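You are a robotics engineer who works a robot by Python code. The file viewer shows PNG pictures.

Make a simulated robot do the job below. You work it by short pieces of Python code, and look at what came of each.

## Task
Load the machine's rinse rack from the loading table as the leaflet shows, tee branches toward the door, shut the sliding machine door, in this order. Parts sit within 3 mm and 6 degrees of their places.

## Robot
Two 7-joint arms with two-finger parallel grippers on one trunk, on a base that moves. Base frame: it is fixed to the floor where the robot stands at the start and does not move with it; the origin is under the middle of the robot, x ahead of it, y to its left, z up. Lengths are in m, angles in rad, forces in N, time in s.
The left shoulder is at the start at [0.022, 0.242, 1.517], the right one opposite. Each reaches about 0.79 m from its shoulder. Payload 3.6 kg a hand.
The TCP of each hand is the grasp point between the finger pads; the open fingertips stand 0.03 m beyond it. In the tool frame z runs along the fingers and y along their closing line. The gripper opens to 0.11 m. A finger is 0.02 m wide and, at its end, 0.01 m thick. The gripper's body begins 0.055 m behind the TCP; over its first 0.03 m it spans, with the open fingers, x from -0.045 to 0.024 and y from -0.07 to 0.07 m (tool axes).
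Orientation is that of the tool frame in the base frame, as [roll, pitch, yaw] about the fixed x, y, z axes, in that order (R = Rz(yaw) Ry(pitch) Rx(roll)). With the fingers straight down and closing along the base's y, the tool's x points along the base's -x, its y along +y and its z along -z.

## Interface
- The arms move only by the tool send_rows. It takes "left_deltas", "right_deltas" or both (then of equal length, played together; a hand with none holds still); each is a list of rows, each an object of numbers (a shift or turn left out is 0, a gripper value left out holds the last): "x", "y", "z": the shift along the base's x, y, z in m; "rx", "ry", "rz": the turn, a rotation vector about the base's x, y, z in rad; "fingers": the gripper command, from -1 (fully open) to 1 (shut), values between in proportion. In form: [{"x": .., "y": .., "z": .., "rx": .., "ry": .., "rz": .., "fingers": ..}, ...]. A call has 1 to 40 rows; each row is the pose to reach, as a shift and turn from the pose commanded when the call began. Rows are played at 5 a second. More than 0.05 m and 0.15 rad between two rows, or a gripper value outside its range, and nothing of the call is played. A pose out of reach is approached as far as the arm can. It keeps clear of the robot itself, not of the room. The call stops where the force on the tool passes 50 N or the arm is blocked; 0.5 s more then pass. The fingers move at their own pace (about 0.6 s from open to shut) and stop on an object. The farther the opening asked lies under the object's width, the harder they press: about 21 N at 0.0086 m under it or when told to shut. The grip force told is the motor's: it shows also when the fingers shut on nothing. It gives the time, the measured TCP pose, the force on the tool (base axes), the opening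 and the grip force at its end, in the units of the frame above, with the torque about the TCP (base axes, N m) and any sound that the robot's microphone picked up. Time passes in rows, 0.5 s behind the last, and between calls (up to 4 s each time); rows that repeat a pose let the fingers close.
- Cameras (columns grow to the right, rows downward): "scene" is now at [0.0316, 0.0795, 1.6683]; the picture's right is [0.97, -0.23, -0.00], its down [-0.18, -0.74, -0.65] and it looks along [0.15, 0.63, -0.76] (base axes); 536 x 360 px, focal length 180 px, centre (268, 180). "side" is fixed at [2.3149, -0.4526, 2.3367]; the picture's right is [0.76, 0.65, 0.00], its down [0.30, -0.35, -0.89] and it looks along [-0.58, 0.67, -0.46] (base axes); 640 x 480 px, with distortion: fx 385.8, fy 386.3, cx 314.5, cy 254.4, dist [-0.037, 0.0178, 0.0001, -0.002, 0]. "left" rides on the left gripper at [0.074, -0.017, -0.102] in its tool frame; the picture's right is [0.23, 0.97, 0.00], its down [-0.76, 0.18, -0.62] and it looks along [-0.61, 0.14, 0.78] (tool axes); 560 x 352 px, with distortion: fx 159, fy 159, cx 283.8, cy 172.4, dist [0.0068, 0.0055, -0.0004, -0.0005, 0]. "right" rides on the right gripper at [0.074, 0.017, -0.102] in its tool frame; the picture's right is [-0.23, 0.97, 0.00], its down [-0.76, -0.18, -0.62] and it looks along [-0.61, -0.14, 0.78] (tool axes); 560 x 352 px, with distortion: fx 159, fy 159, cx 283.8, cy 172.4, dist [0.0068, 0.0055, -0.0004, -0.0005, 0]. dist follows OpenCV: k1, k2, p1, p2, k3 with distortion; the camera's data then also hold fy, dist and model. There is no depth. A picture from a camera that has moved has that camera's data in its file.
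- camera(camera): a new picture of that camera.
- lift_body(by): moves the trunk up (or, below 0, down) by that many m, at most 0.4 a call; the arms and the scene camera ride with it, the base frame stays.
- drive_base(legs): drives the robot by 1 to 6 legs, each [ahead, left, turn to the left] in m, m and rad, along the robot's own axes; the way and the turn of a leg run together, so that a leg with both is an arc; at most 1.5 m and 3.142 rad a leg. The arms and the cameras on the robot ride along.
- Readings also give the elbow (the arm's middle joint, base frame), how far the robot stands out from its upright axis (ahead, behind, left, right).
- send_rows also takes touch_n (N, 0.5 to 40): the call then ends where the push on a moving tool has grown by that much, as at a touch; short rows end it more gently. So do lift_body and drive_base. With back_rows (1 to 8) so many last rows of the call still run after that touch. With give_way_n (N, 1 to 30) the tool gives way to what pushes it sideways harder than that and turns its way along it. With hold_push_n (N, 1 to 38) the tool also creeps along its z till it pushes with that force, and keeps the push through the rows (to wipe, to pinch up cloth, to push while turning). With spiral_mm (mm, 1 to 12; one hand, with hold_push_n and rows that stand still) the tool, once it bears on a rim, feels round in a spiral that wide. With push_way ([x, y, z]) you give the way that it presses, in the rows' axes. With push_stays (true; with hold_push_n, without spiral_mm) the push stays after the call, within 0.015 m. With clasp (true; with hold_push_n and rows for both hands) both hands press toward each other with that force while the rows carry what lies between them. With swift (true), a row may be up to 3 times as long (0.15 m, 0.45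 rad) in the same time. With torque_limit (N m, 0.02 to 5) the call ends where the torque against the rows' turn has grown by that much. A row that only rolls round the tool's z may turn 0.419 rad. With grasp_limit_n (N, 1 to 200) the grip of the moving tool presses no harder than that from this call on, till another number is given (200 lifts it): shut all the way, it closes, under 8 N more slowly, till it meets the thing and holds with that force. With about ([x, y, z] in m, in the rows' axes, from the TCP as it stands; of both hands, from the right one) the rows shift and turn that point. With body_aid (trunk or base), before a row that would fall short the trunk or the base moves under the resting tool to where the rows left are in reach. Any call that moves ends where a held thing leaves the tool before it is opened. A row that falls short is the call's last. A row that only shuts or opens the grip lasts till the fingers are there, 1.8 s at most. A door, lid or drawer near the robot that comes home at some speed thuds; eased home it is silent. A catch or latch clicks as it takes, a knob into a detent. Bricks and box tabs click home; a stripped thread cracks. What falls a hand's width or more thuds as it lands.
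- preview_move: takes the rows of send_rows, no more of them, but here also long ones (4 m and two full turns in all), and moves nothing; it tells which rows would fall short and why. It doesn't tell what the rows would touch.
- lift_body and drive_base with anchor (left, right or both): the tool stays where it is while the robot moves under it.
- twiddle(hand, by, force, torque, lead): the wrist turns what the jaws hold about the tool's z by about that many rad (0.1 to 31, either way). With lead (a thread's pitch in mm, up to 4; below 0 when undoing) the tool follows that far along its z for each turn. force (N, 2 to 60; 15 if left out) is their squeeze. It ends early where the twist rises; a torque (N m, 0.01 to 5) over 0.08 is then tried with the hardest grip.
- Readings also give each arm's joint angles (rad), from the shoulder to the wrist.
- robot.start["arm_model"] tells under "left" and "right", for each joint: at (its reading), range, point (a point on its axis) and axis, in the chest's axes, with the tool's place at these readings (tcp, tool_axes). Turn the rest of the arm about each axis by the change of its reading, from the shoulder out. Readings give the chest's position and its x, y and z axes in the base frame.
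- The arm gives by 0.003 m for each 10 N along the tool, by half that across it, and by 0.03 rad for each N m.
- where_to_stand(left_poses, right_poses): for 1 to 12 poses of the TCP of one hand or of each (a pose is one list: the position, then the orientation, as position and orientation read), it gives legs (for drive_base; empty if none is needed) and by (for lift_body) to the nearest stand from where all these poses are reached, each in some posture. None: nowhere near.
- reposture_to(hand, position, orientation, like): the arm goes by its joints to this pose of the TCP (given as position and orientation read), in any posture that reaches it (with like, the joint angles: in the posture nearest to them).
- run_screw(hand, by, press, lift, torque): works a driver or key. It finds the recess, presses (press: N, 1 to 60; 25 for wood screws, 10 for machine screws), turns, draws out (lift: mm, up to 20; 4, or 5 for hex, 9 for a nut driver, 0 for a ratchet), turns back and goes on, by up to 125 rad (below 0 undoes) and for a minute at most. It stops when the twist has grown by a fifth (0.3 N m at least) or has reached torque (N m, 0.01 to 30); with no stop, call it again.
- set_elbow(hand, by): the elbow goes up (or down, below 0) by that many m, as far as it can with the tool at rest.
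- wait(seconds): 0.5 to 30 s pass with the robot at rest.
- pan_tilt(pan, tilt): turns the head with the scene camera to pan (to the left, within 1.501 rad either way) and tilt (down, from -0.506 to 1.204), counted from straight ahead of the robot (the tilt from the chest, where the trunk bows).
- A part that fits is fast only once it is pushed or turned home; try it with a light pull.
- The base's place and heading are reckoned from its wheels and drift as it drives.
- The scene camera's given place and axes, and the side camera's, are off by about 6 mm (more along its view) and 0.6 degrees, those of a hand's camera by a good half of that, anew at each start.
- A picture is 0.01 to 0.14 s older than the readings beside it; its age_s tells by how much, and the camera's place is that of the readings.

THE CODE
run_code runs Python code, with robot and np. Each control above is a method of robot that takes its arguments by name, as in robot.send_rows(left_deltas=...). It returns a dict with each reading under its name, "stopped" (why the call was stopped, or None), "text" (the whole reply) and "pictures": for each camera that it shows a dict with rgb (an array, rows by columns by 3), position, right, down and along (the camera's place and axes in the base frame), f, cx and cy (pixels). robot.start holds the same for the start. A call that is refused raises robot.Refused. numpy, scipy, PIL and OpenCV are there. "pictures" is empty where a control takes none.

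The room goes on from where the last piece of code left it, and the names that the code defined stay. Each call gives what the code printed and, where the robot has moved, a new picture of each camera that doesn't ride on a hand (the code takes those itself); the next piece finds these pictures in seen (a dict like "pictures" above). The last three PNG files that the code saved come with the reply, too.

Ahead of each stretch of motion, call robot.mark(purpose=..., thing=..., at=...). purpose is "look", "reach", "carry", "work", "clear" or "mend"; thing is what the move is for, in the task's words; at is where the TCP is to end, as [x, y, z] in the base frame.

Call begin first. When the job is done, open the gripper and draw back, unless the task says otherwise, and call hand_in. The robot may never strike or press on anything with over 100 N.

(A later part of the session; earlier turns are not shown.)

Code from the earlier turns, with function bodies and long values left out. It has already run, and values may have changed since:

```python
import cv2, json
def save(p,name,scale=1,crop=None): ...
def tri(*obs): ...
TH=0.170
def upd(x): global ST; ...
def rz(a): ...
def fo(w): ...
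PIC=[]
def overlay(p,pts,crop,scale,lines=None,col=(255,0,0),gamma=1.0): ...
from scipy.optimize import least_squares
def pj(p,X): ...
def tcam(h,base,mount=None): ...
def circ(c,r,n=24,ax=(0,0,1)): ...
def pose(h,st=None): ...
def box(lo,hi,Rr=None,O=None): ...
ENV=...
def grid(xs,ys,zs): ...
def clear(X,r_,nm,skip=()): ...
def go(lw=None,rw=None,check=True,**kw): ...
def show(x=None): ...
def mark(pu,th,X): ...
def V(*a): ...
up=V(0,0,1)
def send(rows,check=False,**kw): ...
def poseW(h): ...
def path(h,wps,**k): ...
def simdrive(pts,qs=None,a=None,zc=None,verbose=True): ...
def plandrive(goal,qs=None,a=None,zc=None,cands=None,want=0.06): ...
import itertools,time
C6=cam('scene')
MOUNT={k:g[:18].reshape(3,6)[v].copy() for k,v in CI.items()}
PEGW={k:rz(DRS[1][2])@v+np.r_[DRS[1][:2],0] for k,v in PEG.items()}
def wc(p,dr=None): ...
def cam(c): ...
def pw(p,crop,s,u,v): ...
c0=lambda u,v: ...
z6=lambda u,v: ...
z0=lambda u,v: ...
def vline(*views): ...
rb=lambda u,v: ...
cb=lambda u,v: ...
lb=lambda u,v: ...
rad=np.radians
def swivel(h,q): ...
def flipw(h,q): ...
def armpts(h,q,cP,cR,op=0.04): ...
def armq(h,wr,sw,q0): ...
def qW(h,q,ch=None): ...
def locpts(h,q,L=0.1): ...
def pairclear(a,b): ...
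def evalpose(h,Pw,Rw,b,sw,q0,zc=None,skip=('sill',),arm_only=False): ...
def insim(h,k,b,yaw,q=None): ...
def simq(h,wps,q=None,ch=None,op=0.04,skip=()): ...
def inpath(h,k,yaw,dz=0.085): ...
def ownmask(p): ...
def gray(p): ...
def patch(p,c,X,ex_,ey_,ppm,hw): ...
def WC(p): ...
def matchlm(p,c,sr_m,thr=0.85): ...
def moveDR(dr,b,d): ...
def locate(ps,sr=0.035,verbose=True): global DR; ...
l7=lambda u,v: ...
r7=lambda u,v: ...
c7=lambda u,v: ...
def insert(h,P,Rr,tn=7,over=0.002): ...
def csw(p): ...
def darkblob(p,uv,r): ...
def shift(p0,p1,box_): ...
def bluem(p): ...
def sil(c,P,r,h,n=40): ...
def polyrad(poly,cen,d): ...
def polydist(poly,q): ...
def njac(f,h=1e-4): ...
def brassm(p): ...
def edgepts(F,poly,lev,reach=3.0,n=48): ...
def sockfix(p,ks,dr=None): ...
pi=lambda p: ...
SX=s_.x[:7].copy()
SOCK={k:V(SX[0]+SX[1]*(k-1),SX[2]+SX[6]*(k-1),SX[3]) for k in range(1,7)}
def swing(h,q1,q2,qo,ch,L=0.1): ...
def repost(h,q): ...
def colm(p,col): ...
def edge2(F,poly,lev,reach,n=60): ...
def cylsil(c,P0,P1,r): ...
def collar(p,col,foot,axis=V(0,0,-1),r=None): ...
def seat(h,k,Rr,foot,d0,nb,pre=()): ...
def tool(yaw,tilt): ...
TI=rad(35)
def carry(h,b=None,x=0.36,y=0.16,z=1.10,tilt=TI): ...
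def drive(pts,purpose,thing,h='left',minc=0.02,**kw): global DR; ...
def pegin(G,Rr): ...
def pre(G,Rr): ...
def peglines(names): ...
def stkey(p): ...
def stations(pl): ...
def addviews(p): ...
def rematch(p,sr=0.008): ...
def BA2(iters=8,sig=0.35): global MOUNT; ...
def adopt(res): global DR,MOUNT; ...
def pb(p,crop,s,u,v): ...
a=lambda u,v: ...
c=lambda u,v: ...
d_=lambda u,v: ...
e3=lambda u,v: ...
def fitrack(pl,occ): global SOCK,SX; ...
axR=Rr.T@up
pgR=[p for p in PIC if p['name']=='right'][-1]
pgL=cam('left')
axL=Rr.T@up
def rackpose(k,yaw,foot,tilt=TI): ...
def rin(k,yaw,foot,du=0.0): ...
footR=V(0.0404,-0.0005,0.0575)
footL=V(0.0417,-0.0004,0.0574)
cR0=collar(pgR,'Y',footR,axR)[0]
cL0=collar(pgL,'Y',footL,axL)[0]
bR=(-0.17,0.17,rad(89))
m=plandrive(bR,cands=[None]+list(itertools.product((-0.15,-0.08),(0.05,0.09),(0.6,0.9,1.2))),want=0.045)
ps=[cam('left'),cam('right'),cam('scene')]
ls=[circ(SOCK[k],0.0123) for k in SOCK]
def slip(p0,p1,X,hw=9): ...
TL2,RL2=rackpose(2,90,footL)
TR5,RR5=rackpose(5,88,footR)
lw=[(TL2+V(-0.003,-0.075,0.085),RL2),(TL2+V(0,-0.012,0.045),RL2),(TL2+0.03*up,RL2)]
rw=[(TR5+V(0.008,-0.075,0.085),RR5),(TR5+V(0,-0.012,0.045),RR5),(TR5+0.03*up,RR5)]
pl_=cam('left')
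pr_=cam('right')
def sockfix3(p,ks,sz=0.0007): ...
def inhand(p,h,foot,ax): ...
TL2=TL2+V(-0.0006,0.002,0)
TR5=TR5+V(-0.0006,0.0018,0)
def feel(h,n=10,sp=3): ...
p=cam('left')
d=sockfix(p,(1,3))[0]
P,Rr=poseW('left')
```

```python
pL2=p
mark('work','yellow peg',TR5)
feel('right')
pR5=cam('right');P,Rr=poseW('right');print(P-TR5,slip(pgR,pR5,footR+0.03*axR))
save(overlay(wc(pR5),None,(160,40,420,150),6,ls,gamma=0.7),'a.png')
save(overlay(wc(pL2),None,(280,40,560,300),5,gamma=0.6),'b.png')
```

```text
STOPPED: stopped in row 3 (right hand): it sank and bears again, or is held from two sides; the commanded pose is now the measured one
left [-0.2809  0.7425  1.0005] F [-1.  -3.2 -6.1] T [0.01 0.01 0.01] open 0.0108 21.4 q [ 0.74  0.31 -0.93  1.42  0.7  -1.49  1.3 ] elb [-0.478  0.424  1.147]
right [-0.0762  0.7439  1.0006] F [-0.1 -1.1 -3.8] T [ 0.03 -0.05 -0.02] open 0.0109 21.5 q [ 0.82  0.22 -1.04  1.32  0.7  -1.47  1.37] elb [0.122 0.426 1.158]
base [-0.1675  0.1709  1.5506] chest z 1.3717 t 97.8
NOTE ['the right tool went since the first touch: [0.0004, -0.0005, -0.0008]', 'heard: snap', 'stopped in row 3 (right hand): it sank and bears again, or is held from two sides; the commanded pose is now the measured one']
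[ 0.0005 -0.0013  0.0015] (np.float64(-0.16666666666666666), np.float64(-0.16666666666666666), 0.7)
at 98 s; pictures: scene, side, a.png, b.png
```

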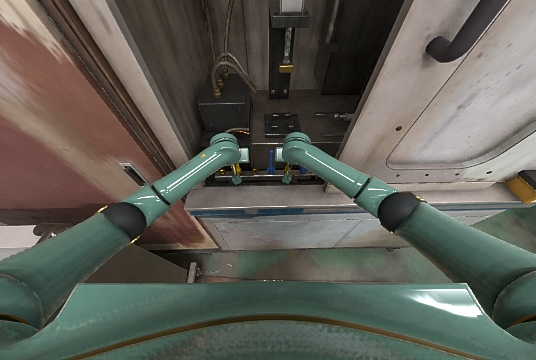

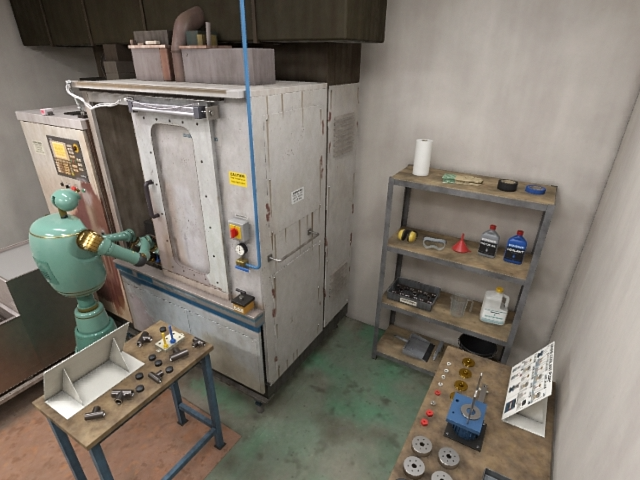

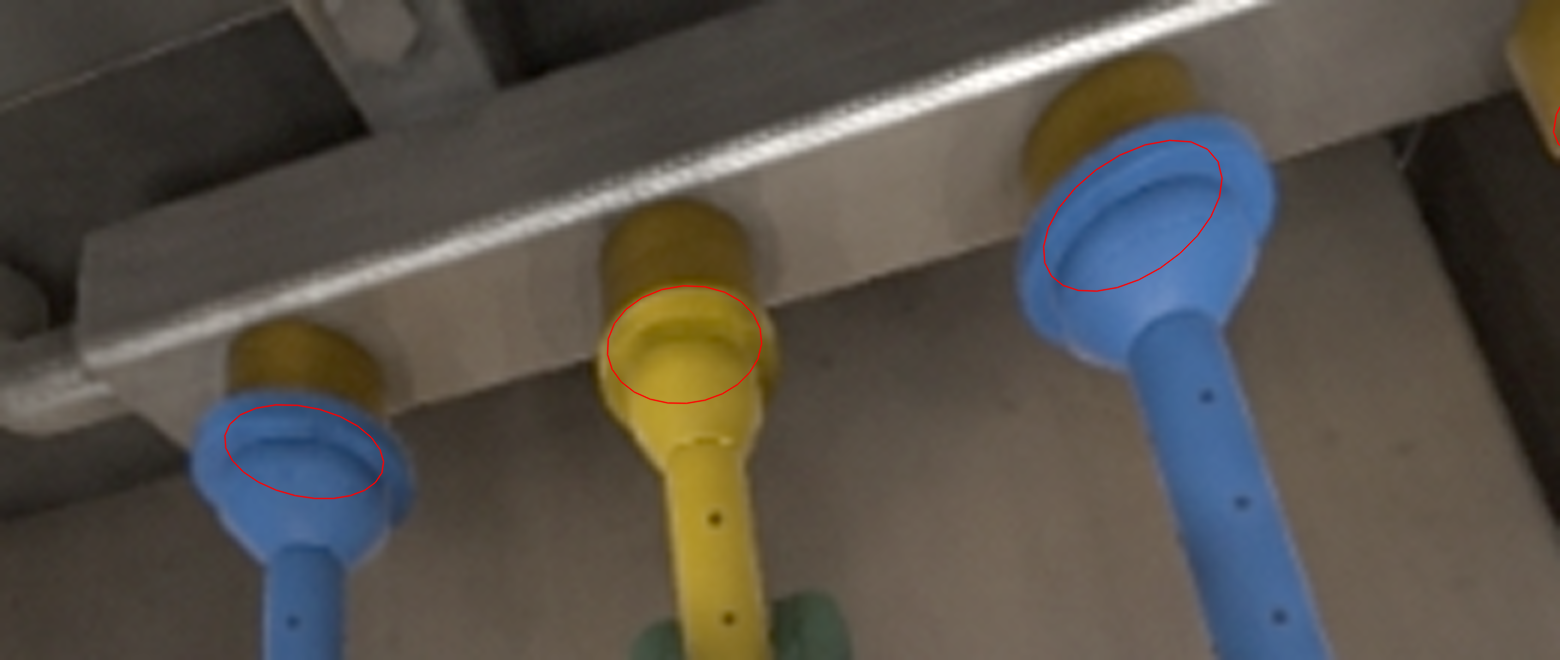

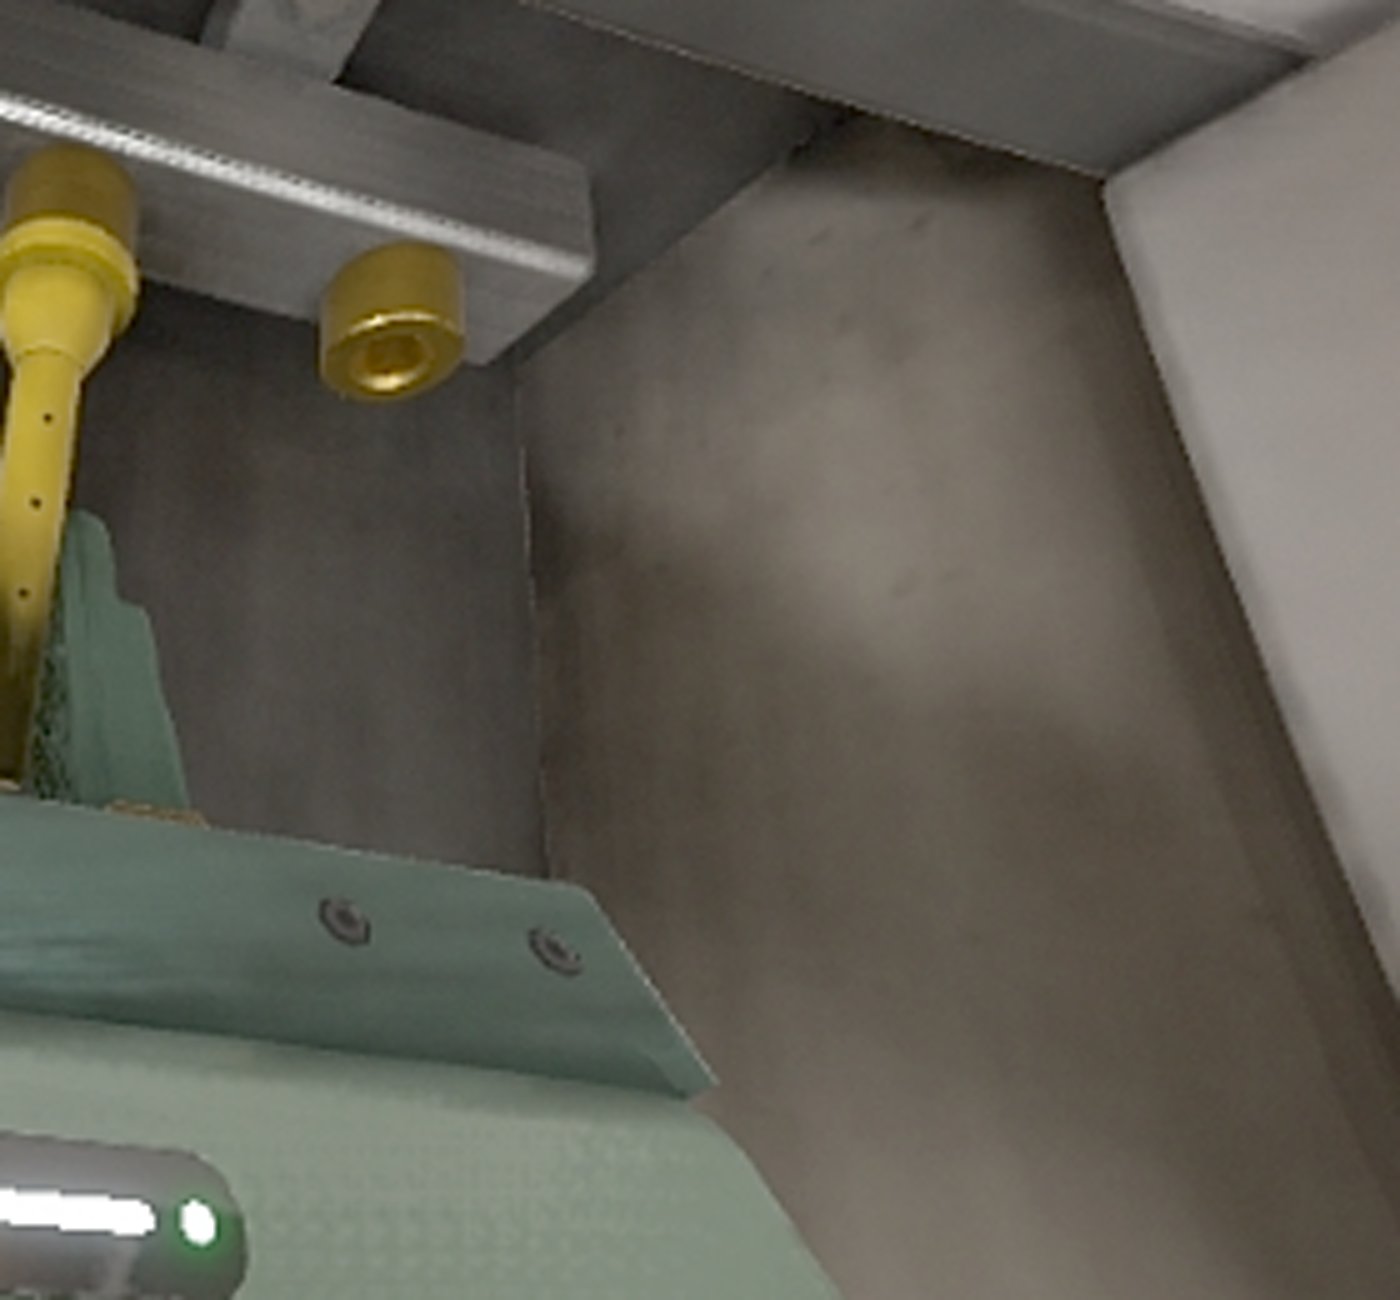

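```python
rows={}
for h in ('left','right'):
    P,Rr=poseW(h);w=[(P-0.04*Rr[:,2],Rr),(P+V(0.0 if h=='left' else 0.012,-0.11,0.085),Rr),carry(h,x=0.37,y=0.15,z=1.11)]
    print(simq(h,w));rows[h]=[(P,Rr,fo(0.032))]+path(h,w)
mark('clear','yellow pegs',carry('left',x=0.37,y=0.15,z=1.11)[0])
send(rows,check=True)
ps=[cam('left'),cam('right'),cam('scene')]
MAN={'blockR':[l7(680,555),c7(832,442),z6(497,603)],'blockL':[l7(1248,492),c7(313,603),z6(140,603)],'boxL':[l7(1540,1015),c7(62,232),z6(130,277)],
'ped':[l7(602,568),c7(885,415),z6(520,597)],'hosetip':[l7(712,717),c7(772,308),z6(503,482)],'copper':[c7(835,343),z6(518,523)],'hosebase':[l7(940,555),c7(573,500),z6(312,588)],'hosebend':[l7(1045,660),c7(503,425)],
'postbase':[l7(1135,55),c7(515,975),rb(245,372)],'wallfloor':[l7(940,140),c7(597,893)],'s1':[l7(835,265),c7(703,742),z6(285,806)],'s3':[l7(497,317),c7(1028,628),z6(534,808)]}
for k,o in MAN.items(): print(k,*tri(*o))
l2=lambda u,v:pw(pL2,(280,40),5,u,v)
print('post rear inner',vline([rb(230,405),rb(1020,1140)],[cb(422,0),cb(620,600)],[l2(1105,185),l2(1395,1000)]))
print('post front inner',vline([rb(245,372),rb(1080,1090)],[cb(385,0),cb(590,570)]))
print('block left edge',vline([l2(518,380),l2(547,870)],[l7(1248,492),l7(900,262)]))
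print('door front edge',vline([lb(410,268),lb(0,470)],[c0(543,150),c0(497,5)]))
save(overlay(wc(ps[0]),None,(80,30,480,220),3.5,ls,gamma=0.7),'a.png');save(overlay(wc(ps[1]),None,(280,50,520,260),6,ls,gamma=0.6),'b.png')
```

```text
{'q': array([ 0.4031,  0.4879, -0.7546,  2.4255,  1.126 , -2.4529,  1.8692]), 'err': np.float64(0.0), 'mg': np.float64(0.09), 'J': 4, 'hand': [(0.016, 'block', 'hand')], 'arm': [(0.068, 'cabinet', 'fore')], 'j4': np.float64(1.52)}
{'q': array([ 0.4623,  0.5405, -0.8162,  2.4237,  1.1481, -2.4136,  1.9153]), 'err': np.float64(0.0), 'mg': np.float64(0.09), 'J': 4, 'hand': [(0.043, 'pedestal', 'hand')], 'arm': [(0.054, 'door', 'fore')], 'j4': np.float64(1.42)}
left [-0.3086  0.5449  1.1111] F [-0.1  0.7  0.5] T [ 0.01 -0.01  0.01] open 0.032 0.1 q [ 0.4   0.48 -0.75  2.42  1.11 -2.45  1.86] elb [-0.533  0.332  1.109]
right [-0.0115  0.5388  1.1114] F [ 0.1  0.6 -0.2] T [0. 0. 0.] open 0.0319 0.0 q [ 0.47  0.53 -0.82  2.41  1.14 -2.4   1.9 ] elb [0.215 0.329 1.122]
base [-0.1675  0.171   1.5506] chest z 1.3714 t 100.7
blockR [-0.2321  0.7807  1.0353] [0.0021, 0.0022, 0.0009]
blockL [-0.4104  0.7771  1.0366] [0.0012, 0.0013, 0.0004]
boxL [-0.3997  0.8568  1.1608] [0.0017, 0.0023, 0.0014]
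ped [-0.2214  0.8095  1.0166] [0.0011, 0.0015, 0.0006]
hosetip [-0.2293  0.8212  1.0775] [0.0011, 0.0017, 0.0006]
copper [-0.223   0.8297  1.0459] [0.0011, 0.0011]
hosebase [-0.3258  0.7937  1.0356] [0.0021, 0.001, 0.0016]
hosebend [-0.3108  0.7817  1.0879] [0.0012, 0.0012]
postbase [-0.4042  0.6528  0.937 ] [0.0009, 0.0025, 0.0032]
wallfloor [-0.4245  0.7271  0.8696] [0.0009, 0.0009]
s1 [-0.3501  0.745   0.9234] [0.0013, 0.002, 0.0008]
s3 [-0.2138  0.7474  0.9216] [0.0006, 0.0008, 0.0002]
post rear inner (array([-0.4114,  0.6807]), array([-0.0016, -0.0008,  0.0031, -0.0014,  0.0004,  0.0006]))
post front inner (array([-0.408 ,  0.6541]), array([ 0.0003, -0.0003,  0.0009, -0.0009]))
block left edge (array([-0.4102,  0.7763]), array([-0.    , -0.    , -0.0007,  0.0007]))
door front edge (array([0.0541, 0.6321]), array([ 0.0013, -0.0013,  0.0006, -0.0006]))
at 101 s; pictures: scene, side, a.png, b.png
```

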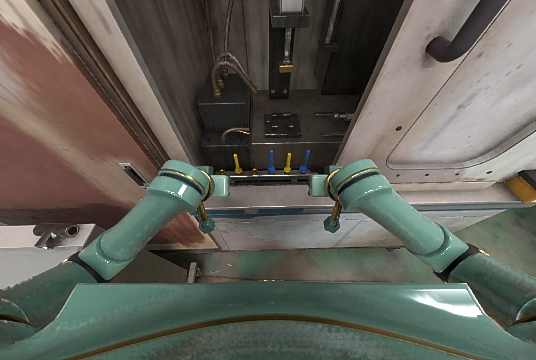

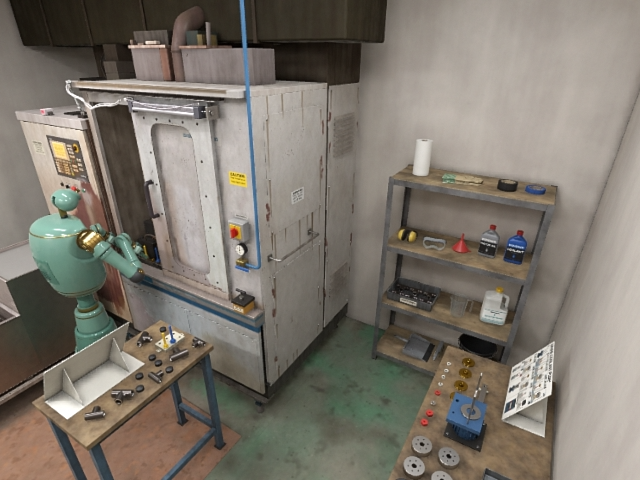

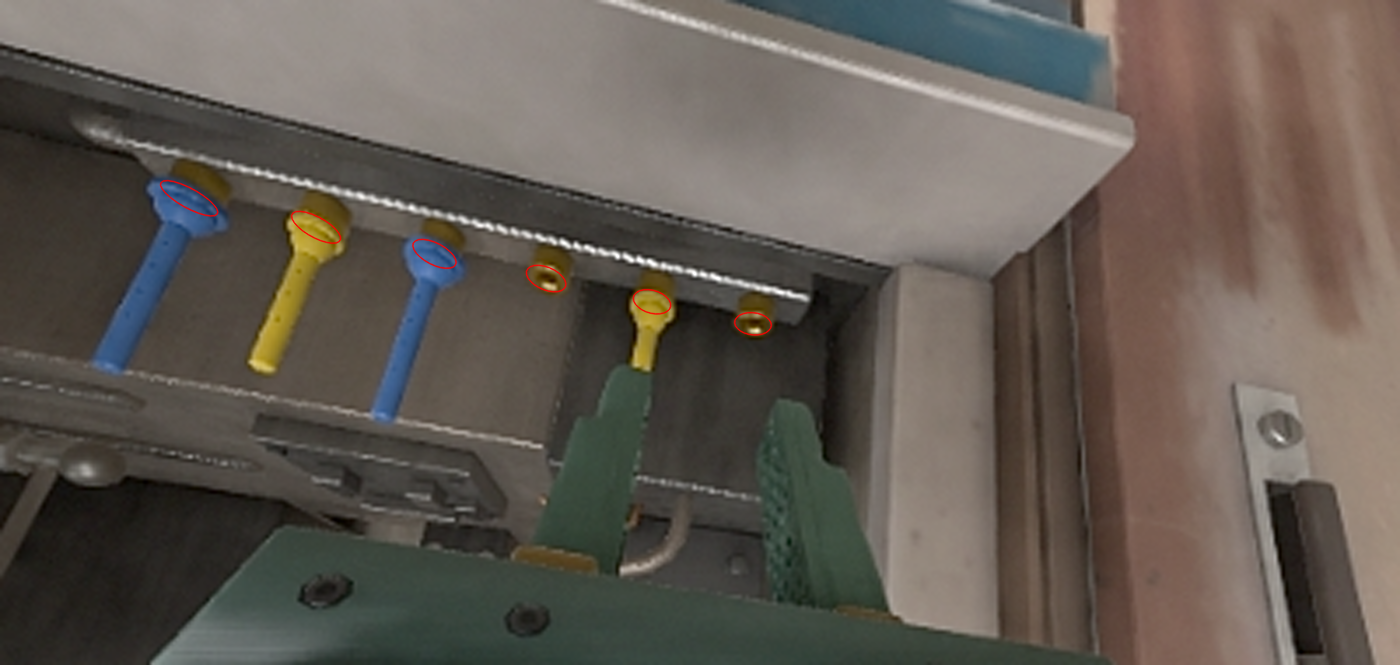

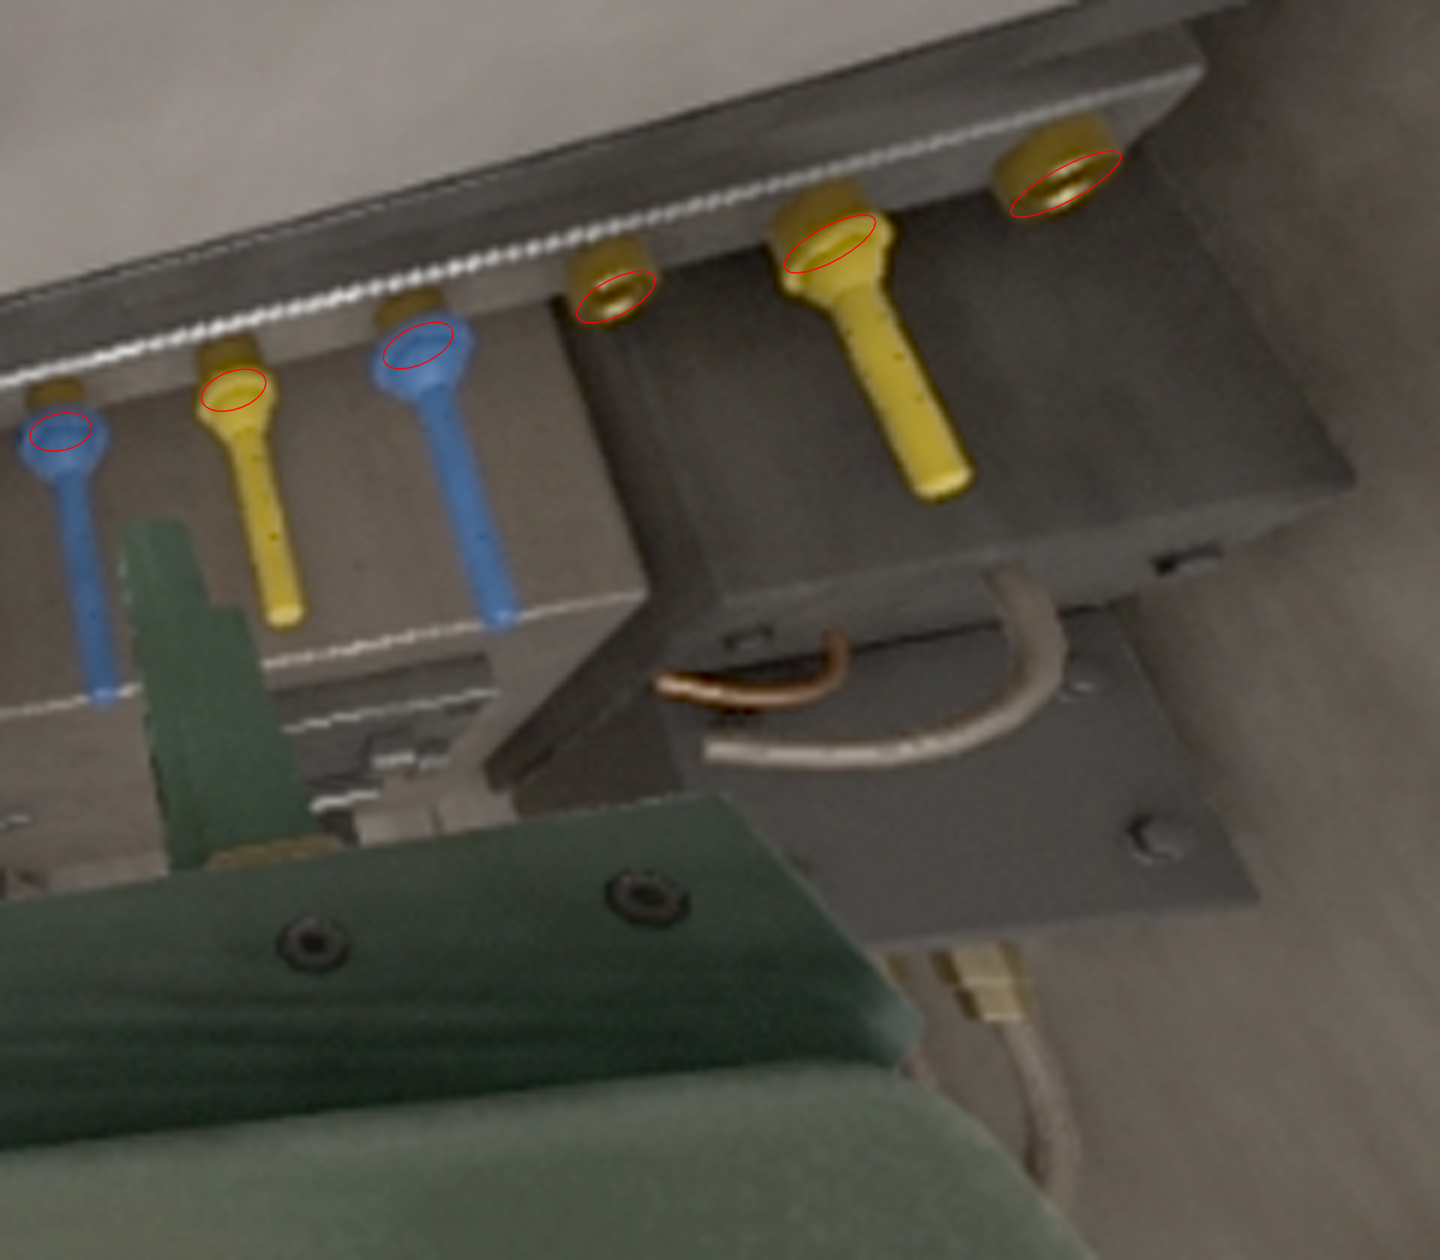

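```python
def boxlines(P,Rr,lo,hi):
    c=grid([lo[0],hi[0]],[lo[1],hi[1]],[lo[2],hi[2]]);E=[(0,1),(2,3),(4,5),(6,7),(0,2),(1,3),(4,6),(5,7),(0,4),(1,5),(2,6),(3,7)]
    return [P+c[list(e_)]@Rr.T for e_ in E]
def poseWp(p,h):
    P,Rr=pose(h,p['st']);dr=p['DR'];Rw=rz(dr[2]-TH);return Rw@P+np.r_[dr[:2],0],Rw@Rr
def handlines(p,h):
    P,Rr=poseWp(p,h);sg=-1 if h=='left' else 1
    return boxlines(P,Rr,(-0.045,-0.07,-0.115),(0.024,0.07,-0.055))+boxlines(P,Rr,(0.062,sg*0.017-0.025,-0.135),(0.10,sg*0.017+0.025,-0.09))
flipC=[p for p in PIC if p['name']=='scene' and 69<p['st']['clock']<71][0]
save(np.hstack([overlay(wc(C6),None,(140,120,250,230),7,handlines(C6,'left')),overlay(wc(C6),None,(270,120,380,230),7,handlines(C6,'right'))]),'a.png')
save(overlay(wc(ps[2]),None,(160,70,340,210),8,gamma=0.6),'b.png')
pS=ps
both_=[p for p in PIC if p['name']=='right' and 90<p['st']['clock']<91][0]
save(np.vstack([overlay(wc(pr_),None,(0,0,560,352),2,handlines(pr_,'left'),gamma=0.7),overlay(wc(pl_),None,(0,0,560,352),2,handlines(pl_,'right'),gamma=0.7)]),'c.png')
```

```text
code12:15: RuntimeWarning: invalid value encountered in cast
  cv2.polylines(im,[np.round(f(l)*16).astype(np.int32)],False,col,1,cv2.LINE_AA,4)
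at 101 s; pictures: a.png, b.png, c.png
```

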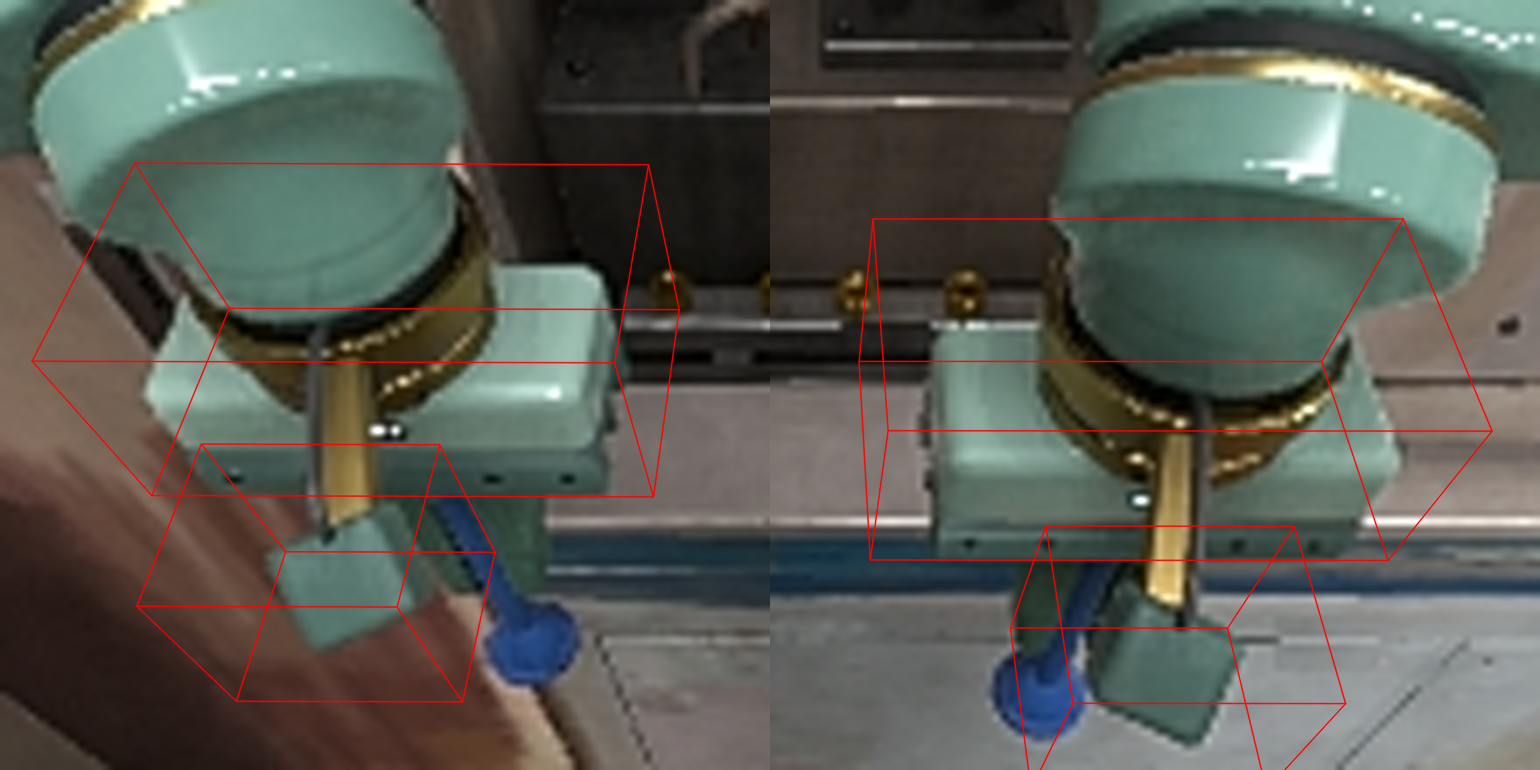

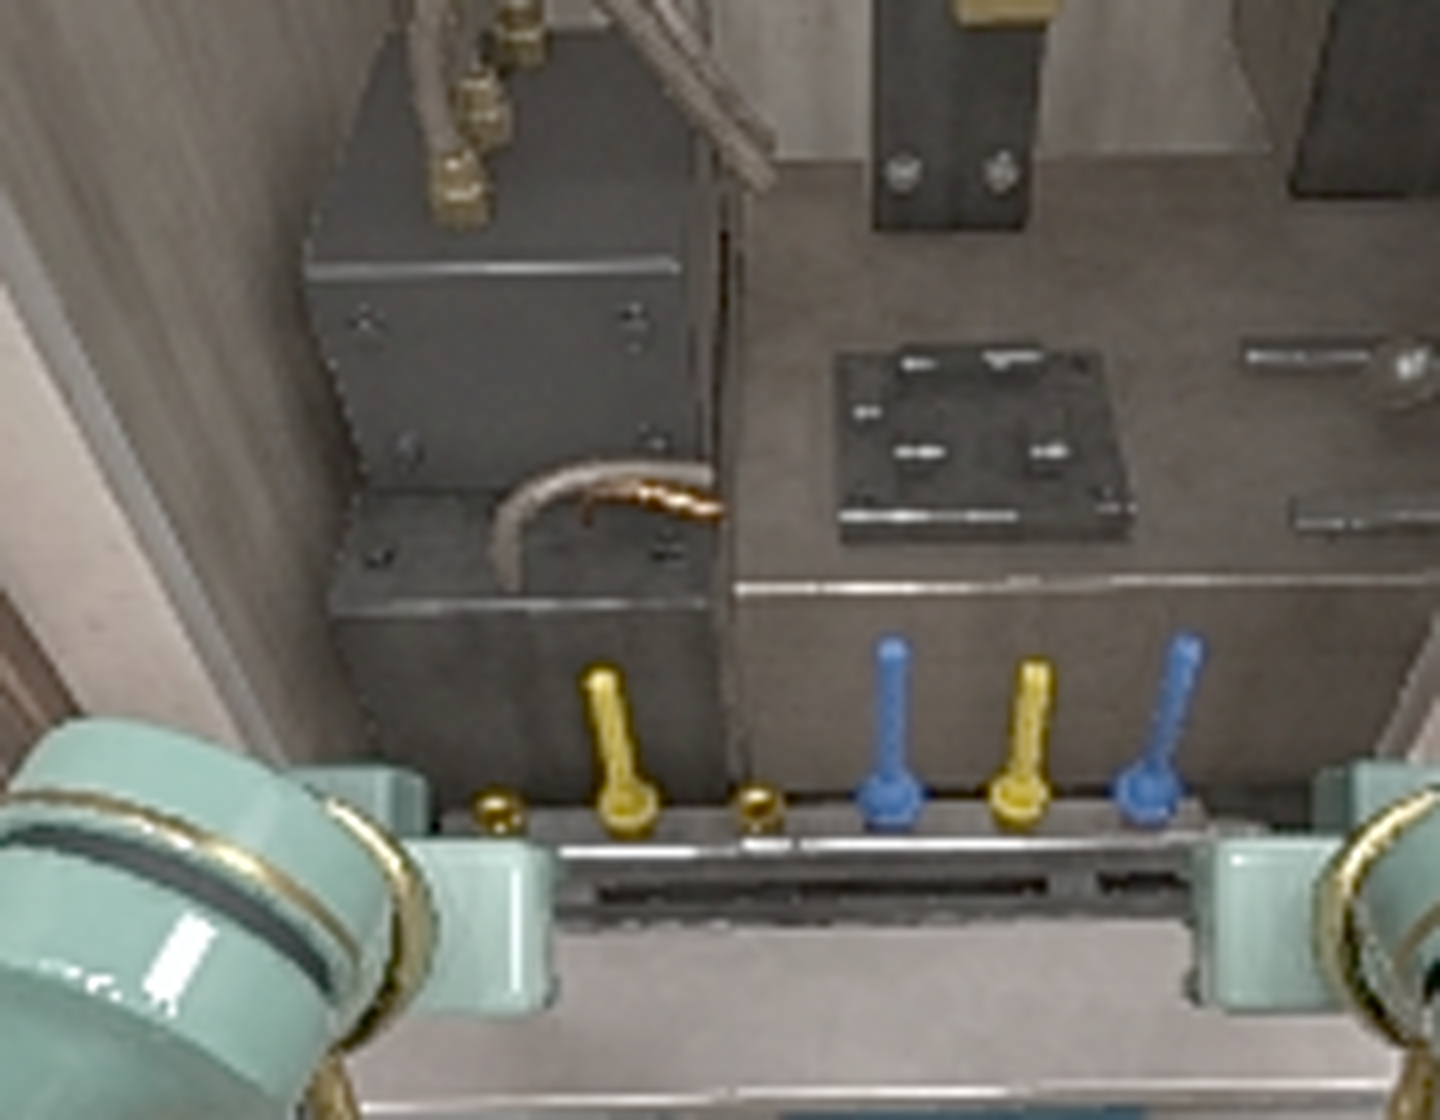

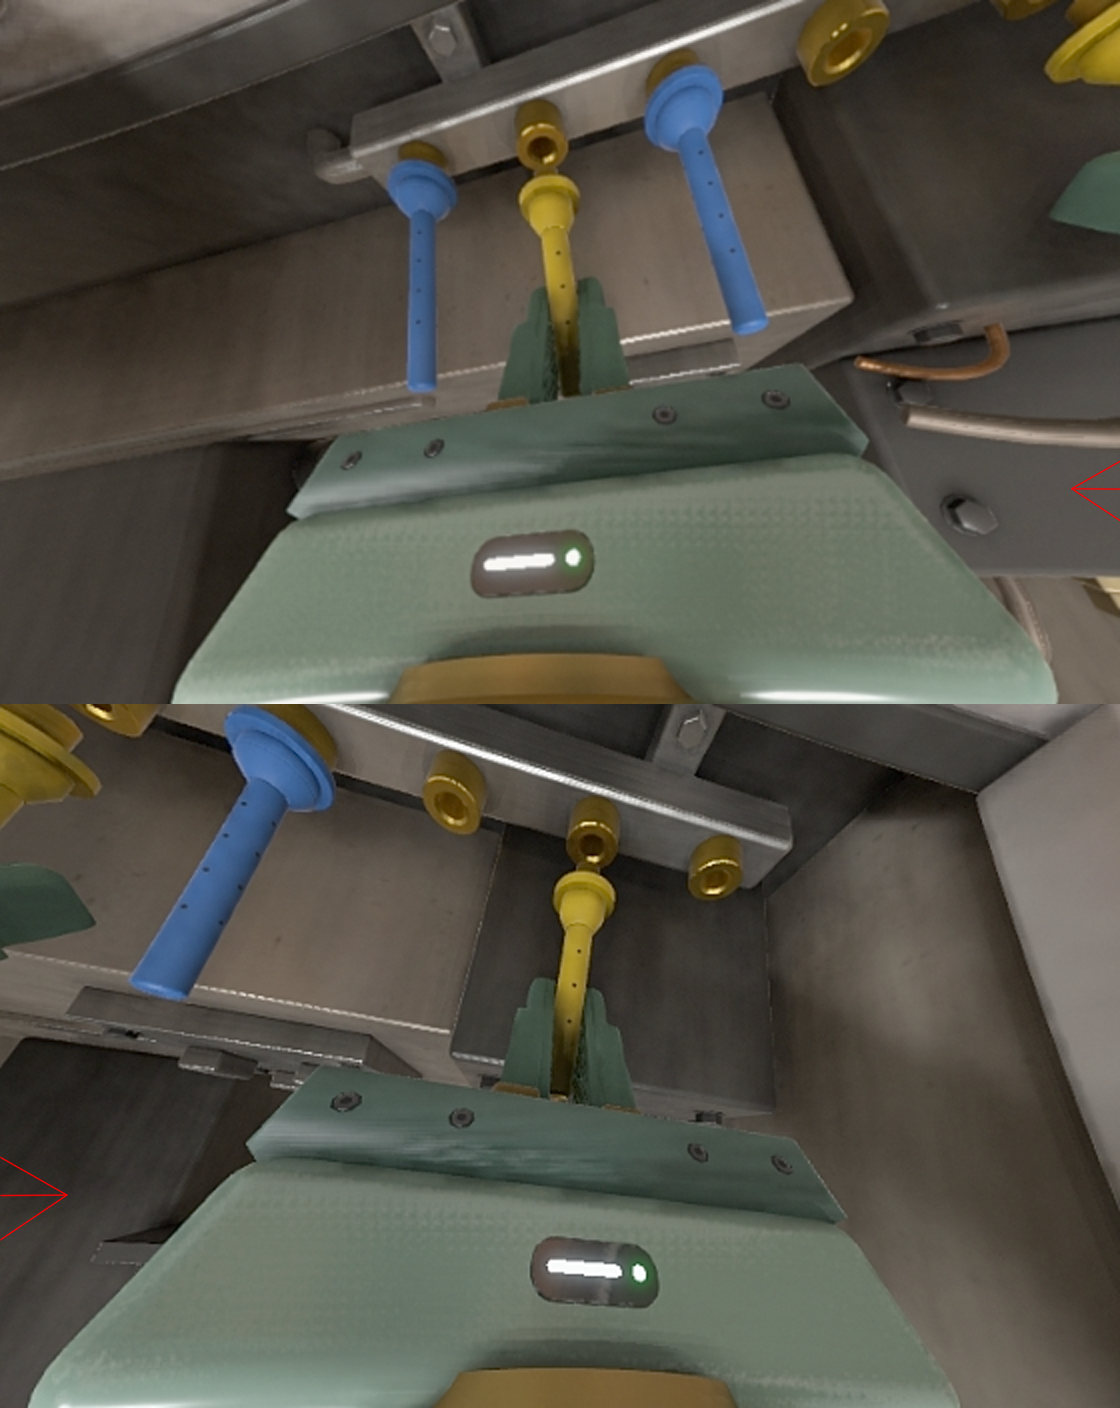

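```python
q0_=lambda u,v:pw(pS[0],(80,30),3.5,u,v);q1_=lambda u,v:pw(pS[1],(280,50),6,u,v);q2_=lambda u,v:pw(pS[2],(160,70),8,u,v);q3_=lambda u,v:pw(pl_,(0,0),2,u,v-704);q4_=lambda u,v:pw(pr_,(0,0),2,u,v)
M2={'blockL':[q1_(1355,482),q2_(328,607),q3_(776,1112)],'blockR':[q0_(552,463),q1_(720,600),q2_(710,603),q3_(452,1057),q4_(942,307)],'ped':[q0_(543,445),q1_(648,590),q2_(737,590),q3_(450,1032),q4_(853,298)],
'hosebase':[q0_(683,497),q1_(1005,570),q2_(510,590)],'hosetip':[q1_(707,748),q2_(712,472),q4_(908,418)],'copper':[q1_(658,682),q2_(722,512),q4_(857,362)],
'tip2':[q1_(944,482),q2_(600,682)],'tip4':[q0_(383,415),q1_(500,618),q2_(893,650),q4_(750,325)],'tip5':[q0_(263,366),q1_(285,615),q2_(1037,673)],'tip6':[q0_(108,365),q1_(103,697),q2_(1187,648),q4_(421,386)],
'plateFL':[q2_(838,515),q0_(472,452),q3_(368,1035)],'boxL':[q1_(1257,895),q2_(305,270)]}
for k,o in M2.items(): print(k,*tri(*o))
print(SOCK)
print('post rear',vline([q3_(977,797),q3_(1120,1170)],[q2_(0,200),q2_(290,765)],[q0_(887,275),q0_(868,560)]),'front',vline([q2_(0,285),q2_(250,740)],[q0_(900,270),q0_(887,600)]))
def handpts(h,op=0.04):
    sg=-1 if h=='left' else 1;a=np.linspace(0,2*np.pi,8,endpoint=False)
    return np.vstack([grid(np.linspace(-0.026,0.024,3),np.linspace(-0.059,0.059,7),[-0.055,-0.078,-0.10]),grid([-0.046],[-0.04,-0.02,0,0.02,0.04],[-0.055,-0.078,-0.10]),grid([0.064,0.104],[sg*0.019-0.022,sg*0.019+0.022],[-0.092,-0.135]),
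        np.c_[0.041*np.cos(a),0.041*np.sin(a),np.full(8,-0.12)],
        grid([-0.01,0.01],[-op/2-0.0098,op/2+0.0098,-op/2,op/2],[0.03,0.015]),grid([-0.01,0.01],[-op/2-0.0148,op/2+0.0148],[0,-0.025,-0.05])])
```

```text
blockL [-0.4102  0.7775  1.0374] [0.001, 0.0006, 0.0005]
blockR [-0.2317  0.7807  1.0363] [0.0026, 0.0018, 0.0025, 0.0013, 0.0011]
ped [-0.2211  0.8076  1.0171] [0.0011, 0.001, 0.002, 0.0011, 0.0009]
hosebase [-0.3231  0.7867  1.0411] [0.001, 0.0017, 0.0023]
hosetip [-0.2269  0.8167  1.0816] [0.0006, 0.0009, 0.0004]
copper [-0.2245  0.8292  1.049 ] [0.0002, 0.0004, 0.0005]
tip2 [-0.2804  0.7406  1.0233] [0.0001, 0.0001]
tip4 [-0.1442  0.7428  1.0393] [0.0008, 0.0001, 0.0006, 0.0007]
tip5 [-0.076   0.7438  1.0225] [0.0007, 0.0003, 0.0009]
tip6 [-0.0082  0.7427  1.0397] [0.0012, 0.0012, 0.0015, 0.0006]
plateFL [-0.1632  0.8556  1.0178] [0.0068, 0.003, 0.004]
boxL [-0.3999  0.8578  1.1595] [0.0014, 0.0014]
{1: array([-0.3476,  0.7402,  0.9284]), 2: array([-0.2796,  0.7408,  0.9284]), 3: array([-0.2116,  0.7413,  0.9284]), 4: array([-0.1436,  0.7419,  0.9284]), 5: array([-0.0756,  0.7425,  0.9284]), 6: array([-0.0075,  0.7431,  0.9284])}
post rear (array([-0.4111,  0.6815]), array([ 0.0007, -0.0011,  0.0003,  0.0026, -0.0026,  0.    ])) front (array([-0.4226,  0.6829]), array([-0.0017,  0.0018, -0.0001, -0.0001]))
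at 101 s; pictures: none, as the robot has not moved
```

```python
ENV['block']=box([-0.411,0.7765,0.8],[-0.23,1.1,1.038]);ENV['pedestal']=box([-0.222,0.806,0.8],[0.4,1.25,1.018]);ENV['post']=box([-0.458,0.652,0.9],[-0.406,0.682,2.2]);ENV['wallL']=box([-0.47,0.66,0.8],[-0.425,1.3,2.2])
ENV['hose']=box([-0.331,0.775,1.03],[-0.265,0.82,1.108]);ENV['hose2']=box([-0.265,0.80,1.03],[-0.22,0.835,1.10]);ENV['fixture']=box([-0.165,0.825,1.0],[-0.02,0.97,1.055]);ENV['door']=box([0.053,0.629,0.92],[0.7,0.659,2.2])
ENV['cabinet']=box([-1.4,0.595,0],[-0.47,1.0,1.95]);ENV['latch']=box([-0.58,0.57,1.0],[-0.52,0.6,1.2]);ENV['buttons']=box([-1.0,0.545,1.35],[-0.62,0.6,1.9])
COL={1:'B',2:'Y',3:'Y',4:'B',5:'Y',6:'B'};PH={'B':0.1105,'Y':0.094}
def setpeg(k): ENV['peg%d'%k]=box(SOCK[k]+V(-0.006,-0.006,0),SOCK[k]+V(0.006,0.006,PH[COL[k]]))
for k in (2,4,5,6): setpeg(k)
def handclear(h,P,Rr,op,skip=()):
    X_=P+handpts(h,op)@Rr.T;X_=np.vstack([X_,P-0.19*Rr[:,2],P-0.145*Rr[:,2]]);r_=np.r_[np.zeros(len(X_)-2),0.052,0.042]
    return clear(X_,r_,list(range(len(X_))),skip)[:3]
res_=[]
for yw,ti,hz,bk in itertools.product((100,110,120,130,140),(15,20,25,30,35,45),(0.08,0.088),(0.008,)):
    Rr=tool(rad(yw),rad(ti));P=SOCK[1]+hz*up-bk*Rr[:,2];c_=handclear('left',P,Rr,0.024);res_.append((c_[0][0],yw,ti,hz,bk,[x[:2] for x in c_]))
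for x in sorted(res_,reverse=True)[:10]: print(x)
```

```text
(0.01, 110, 30, 0.088, 0.008, [(0.01, 'block'), (0.013, 'hose'), (0.016, 'post')])
(0.01, 110, 30, 0.08, 0.008, [(0.01, 'block'), (0.013, 'hose'), (0.016, 'post')])
(0.009, 110, 35, 0.088, 0.008, [(0.009, 'block'), (0.016, 'post'), (0.02, 'hose')])
(0.009, 110, 35, 0.08, 0.008, [(0.009, 'block'), (0.016, 'post'), (0.02, 'hose')])
(0.009, 100, 45, 0.088, 0.008, [(0.009, 'post'), (0.01, 'block'), (0.022, 'hose')])
(0.009, 100, 45, 0.08, 0.008, [(0.009, 'post'), (0.01, 'block'), (0.024, 'wallL')])
(0.009, 100, 35, 0.088, 0.008, [(0.009, 'post'), (0.012, 'block'), (0.022, 'wallL')])
(0.009, 100, 35, 0.08, 0.008, [(0.009, 'post'), (0.012, 'block'), (0.022, 'wallL')])
(0.009, 100, 30, 0.088, 0.008, [(0.009, 'post'), (0.013, 'block'), (0.02, 'hose')])
(0.009, 100, 30, 0.08, 0.008, [(0.009, 'post'), (0.013, 'block'), (0.02, 'hose')])
at 101 s; pictures: none, as the robot has not moved
```

```python
bA=(0.085,0.072,rad(13))
drive([bA],'reach','last two pegs',h='right')
ps=[cam('left'),cam('right'),cam('scene')];locate(ps)
RR=tool(rad(14),TI);RL_=tool(rad(0),TI)
gY=V(*PEGW['YfR'][:2],0.952)-0.008*RR[:,2];gB=V(*PEGW['Bf'][:2],0.966)-0.012*RL_[:,2]
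gB_=gB;gB=None
def pre(G,Rr): return G-0.02*Rr[:,2]+0.038*up
rw=[(pre(gY,RR)+V(-0.05,-0.025,0.05),RR),(pre(gY,RR),RR)];print(simq('right',rw+[(gY,RR)]))
mark('reach','yellow peg',gY)
go(rw=rw)
p=cam('right');locate([p],sr=0.01)
save(overlay(wc(p),None,(180,20,400,200),6,peglines(['YfR','Bf'])),'a.png')
```

```text
(0.037, 'door', 'left', 'hand', (-0.04, 0.17, 0.94)) (0.058, 'leaflet', 'right', 'hand', (0.08, 0.07, 0.23))
left [0.4114 0.2977 1.1112] F [-0.3 -0.4  0.1] T [ 0.01 -0.02  0.02] open 0.032 0.1 q [ 0.4   0.48 -0.75  2.42  1.12 -2.45  1.86] elb [0.15  0.458 1.107]
right [0.4807 0.0088 1.1113] F [ 0.3 -0.   0. ] T [-0.02  0.    0.  ] open 0.0319 0.0 q [ 0.46  0.53 -0.82  2.41  1.14 -2.41  1.91] elb [ 0.333 -0.268  1.12 ]
base [0.0848 0.0695 0.2269] chest z 1.3722 t 104.4
NOTE ['cut short: leg 1']
fix: base [0.0822 0.0698 0.1916] shift [-0.0026  0.0002 -0.0353] inl 140 / 179 med 0.41 {'ltable': 38, 'ldoor': 5, 'rleaf': 29, 'rtable': 15, 'sleaf': 10, 'stable': 31, 'sdoor': 8, 'sfloor': 4}
{'q': array([ 0.8153,  0.0984, -1.1656,  1.1876,  0.6105, -1.3575,  1.4134]), 'err': np.float64(0.0), 'mg': np.float64(0.18), 'J': 4, 'hand': [(0.028, 'leaflet', 'hand')], 'arm': [(0.06, 'leaflet', 'fore')], 'j4': np.float64(1.19)}
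left [0.4169 0.287  1.1126] F [ 0.4  0.8 -0.9] T [ 0.04 -0.01  0.  ] open 0.032 0.0 q [ 0.4   0.47 -0.75  2.42  1.12 -2.47  1.86] elb [0.164 0.462 1.107]
right [0.6154 0.1546 1.0141] F [-0.5  0.3  0.4] T [-0.02  0.04 -0.04] open 0.0319 0.1 q [ 0.81  0.14 -1.09  1.4   0.71 -1.6   1.46] elb [ 0.39  -0.135  1.153]
base [0.082  0.0699 0.1926] chest z 1.3716 t 106.4
fix: base [0.0836 0.0688 0.194 ] shift [ 0.0016 -0.0011  0.0014] inl 30 / 42 med 0.5 {'rtable': 30}
at 106 s; pictures: scene, side, a.png
```

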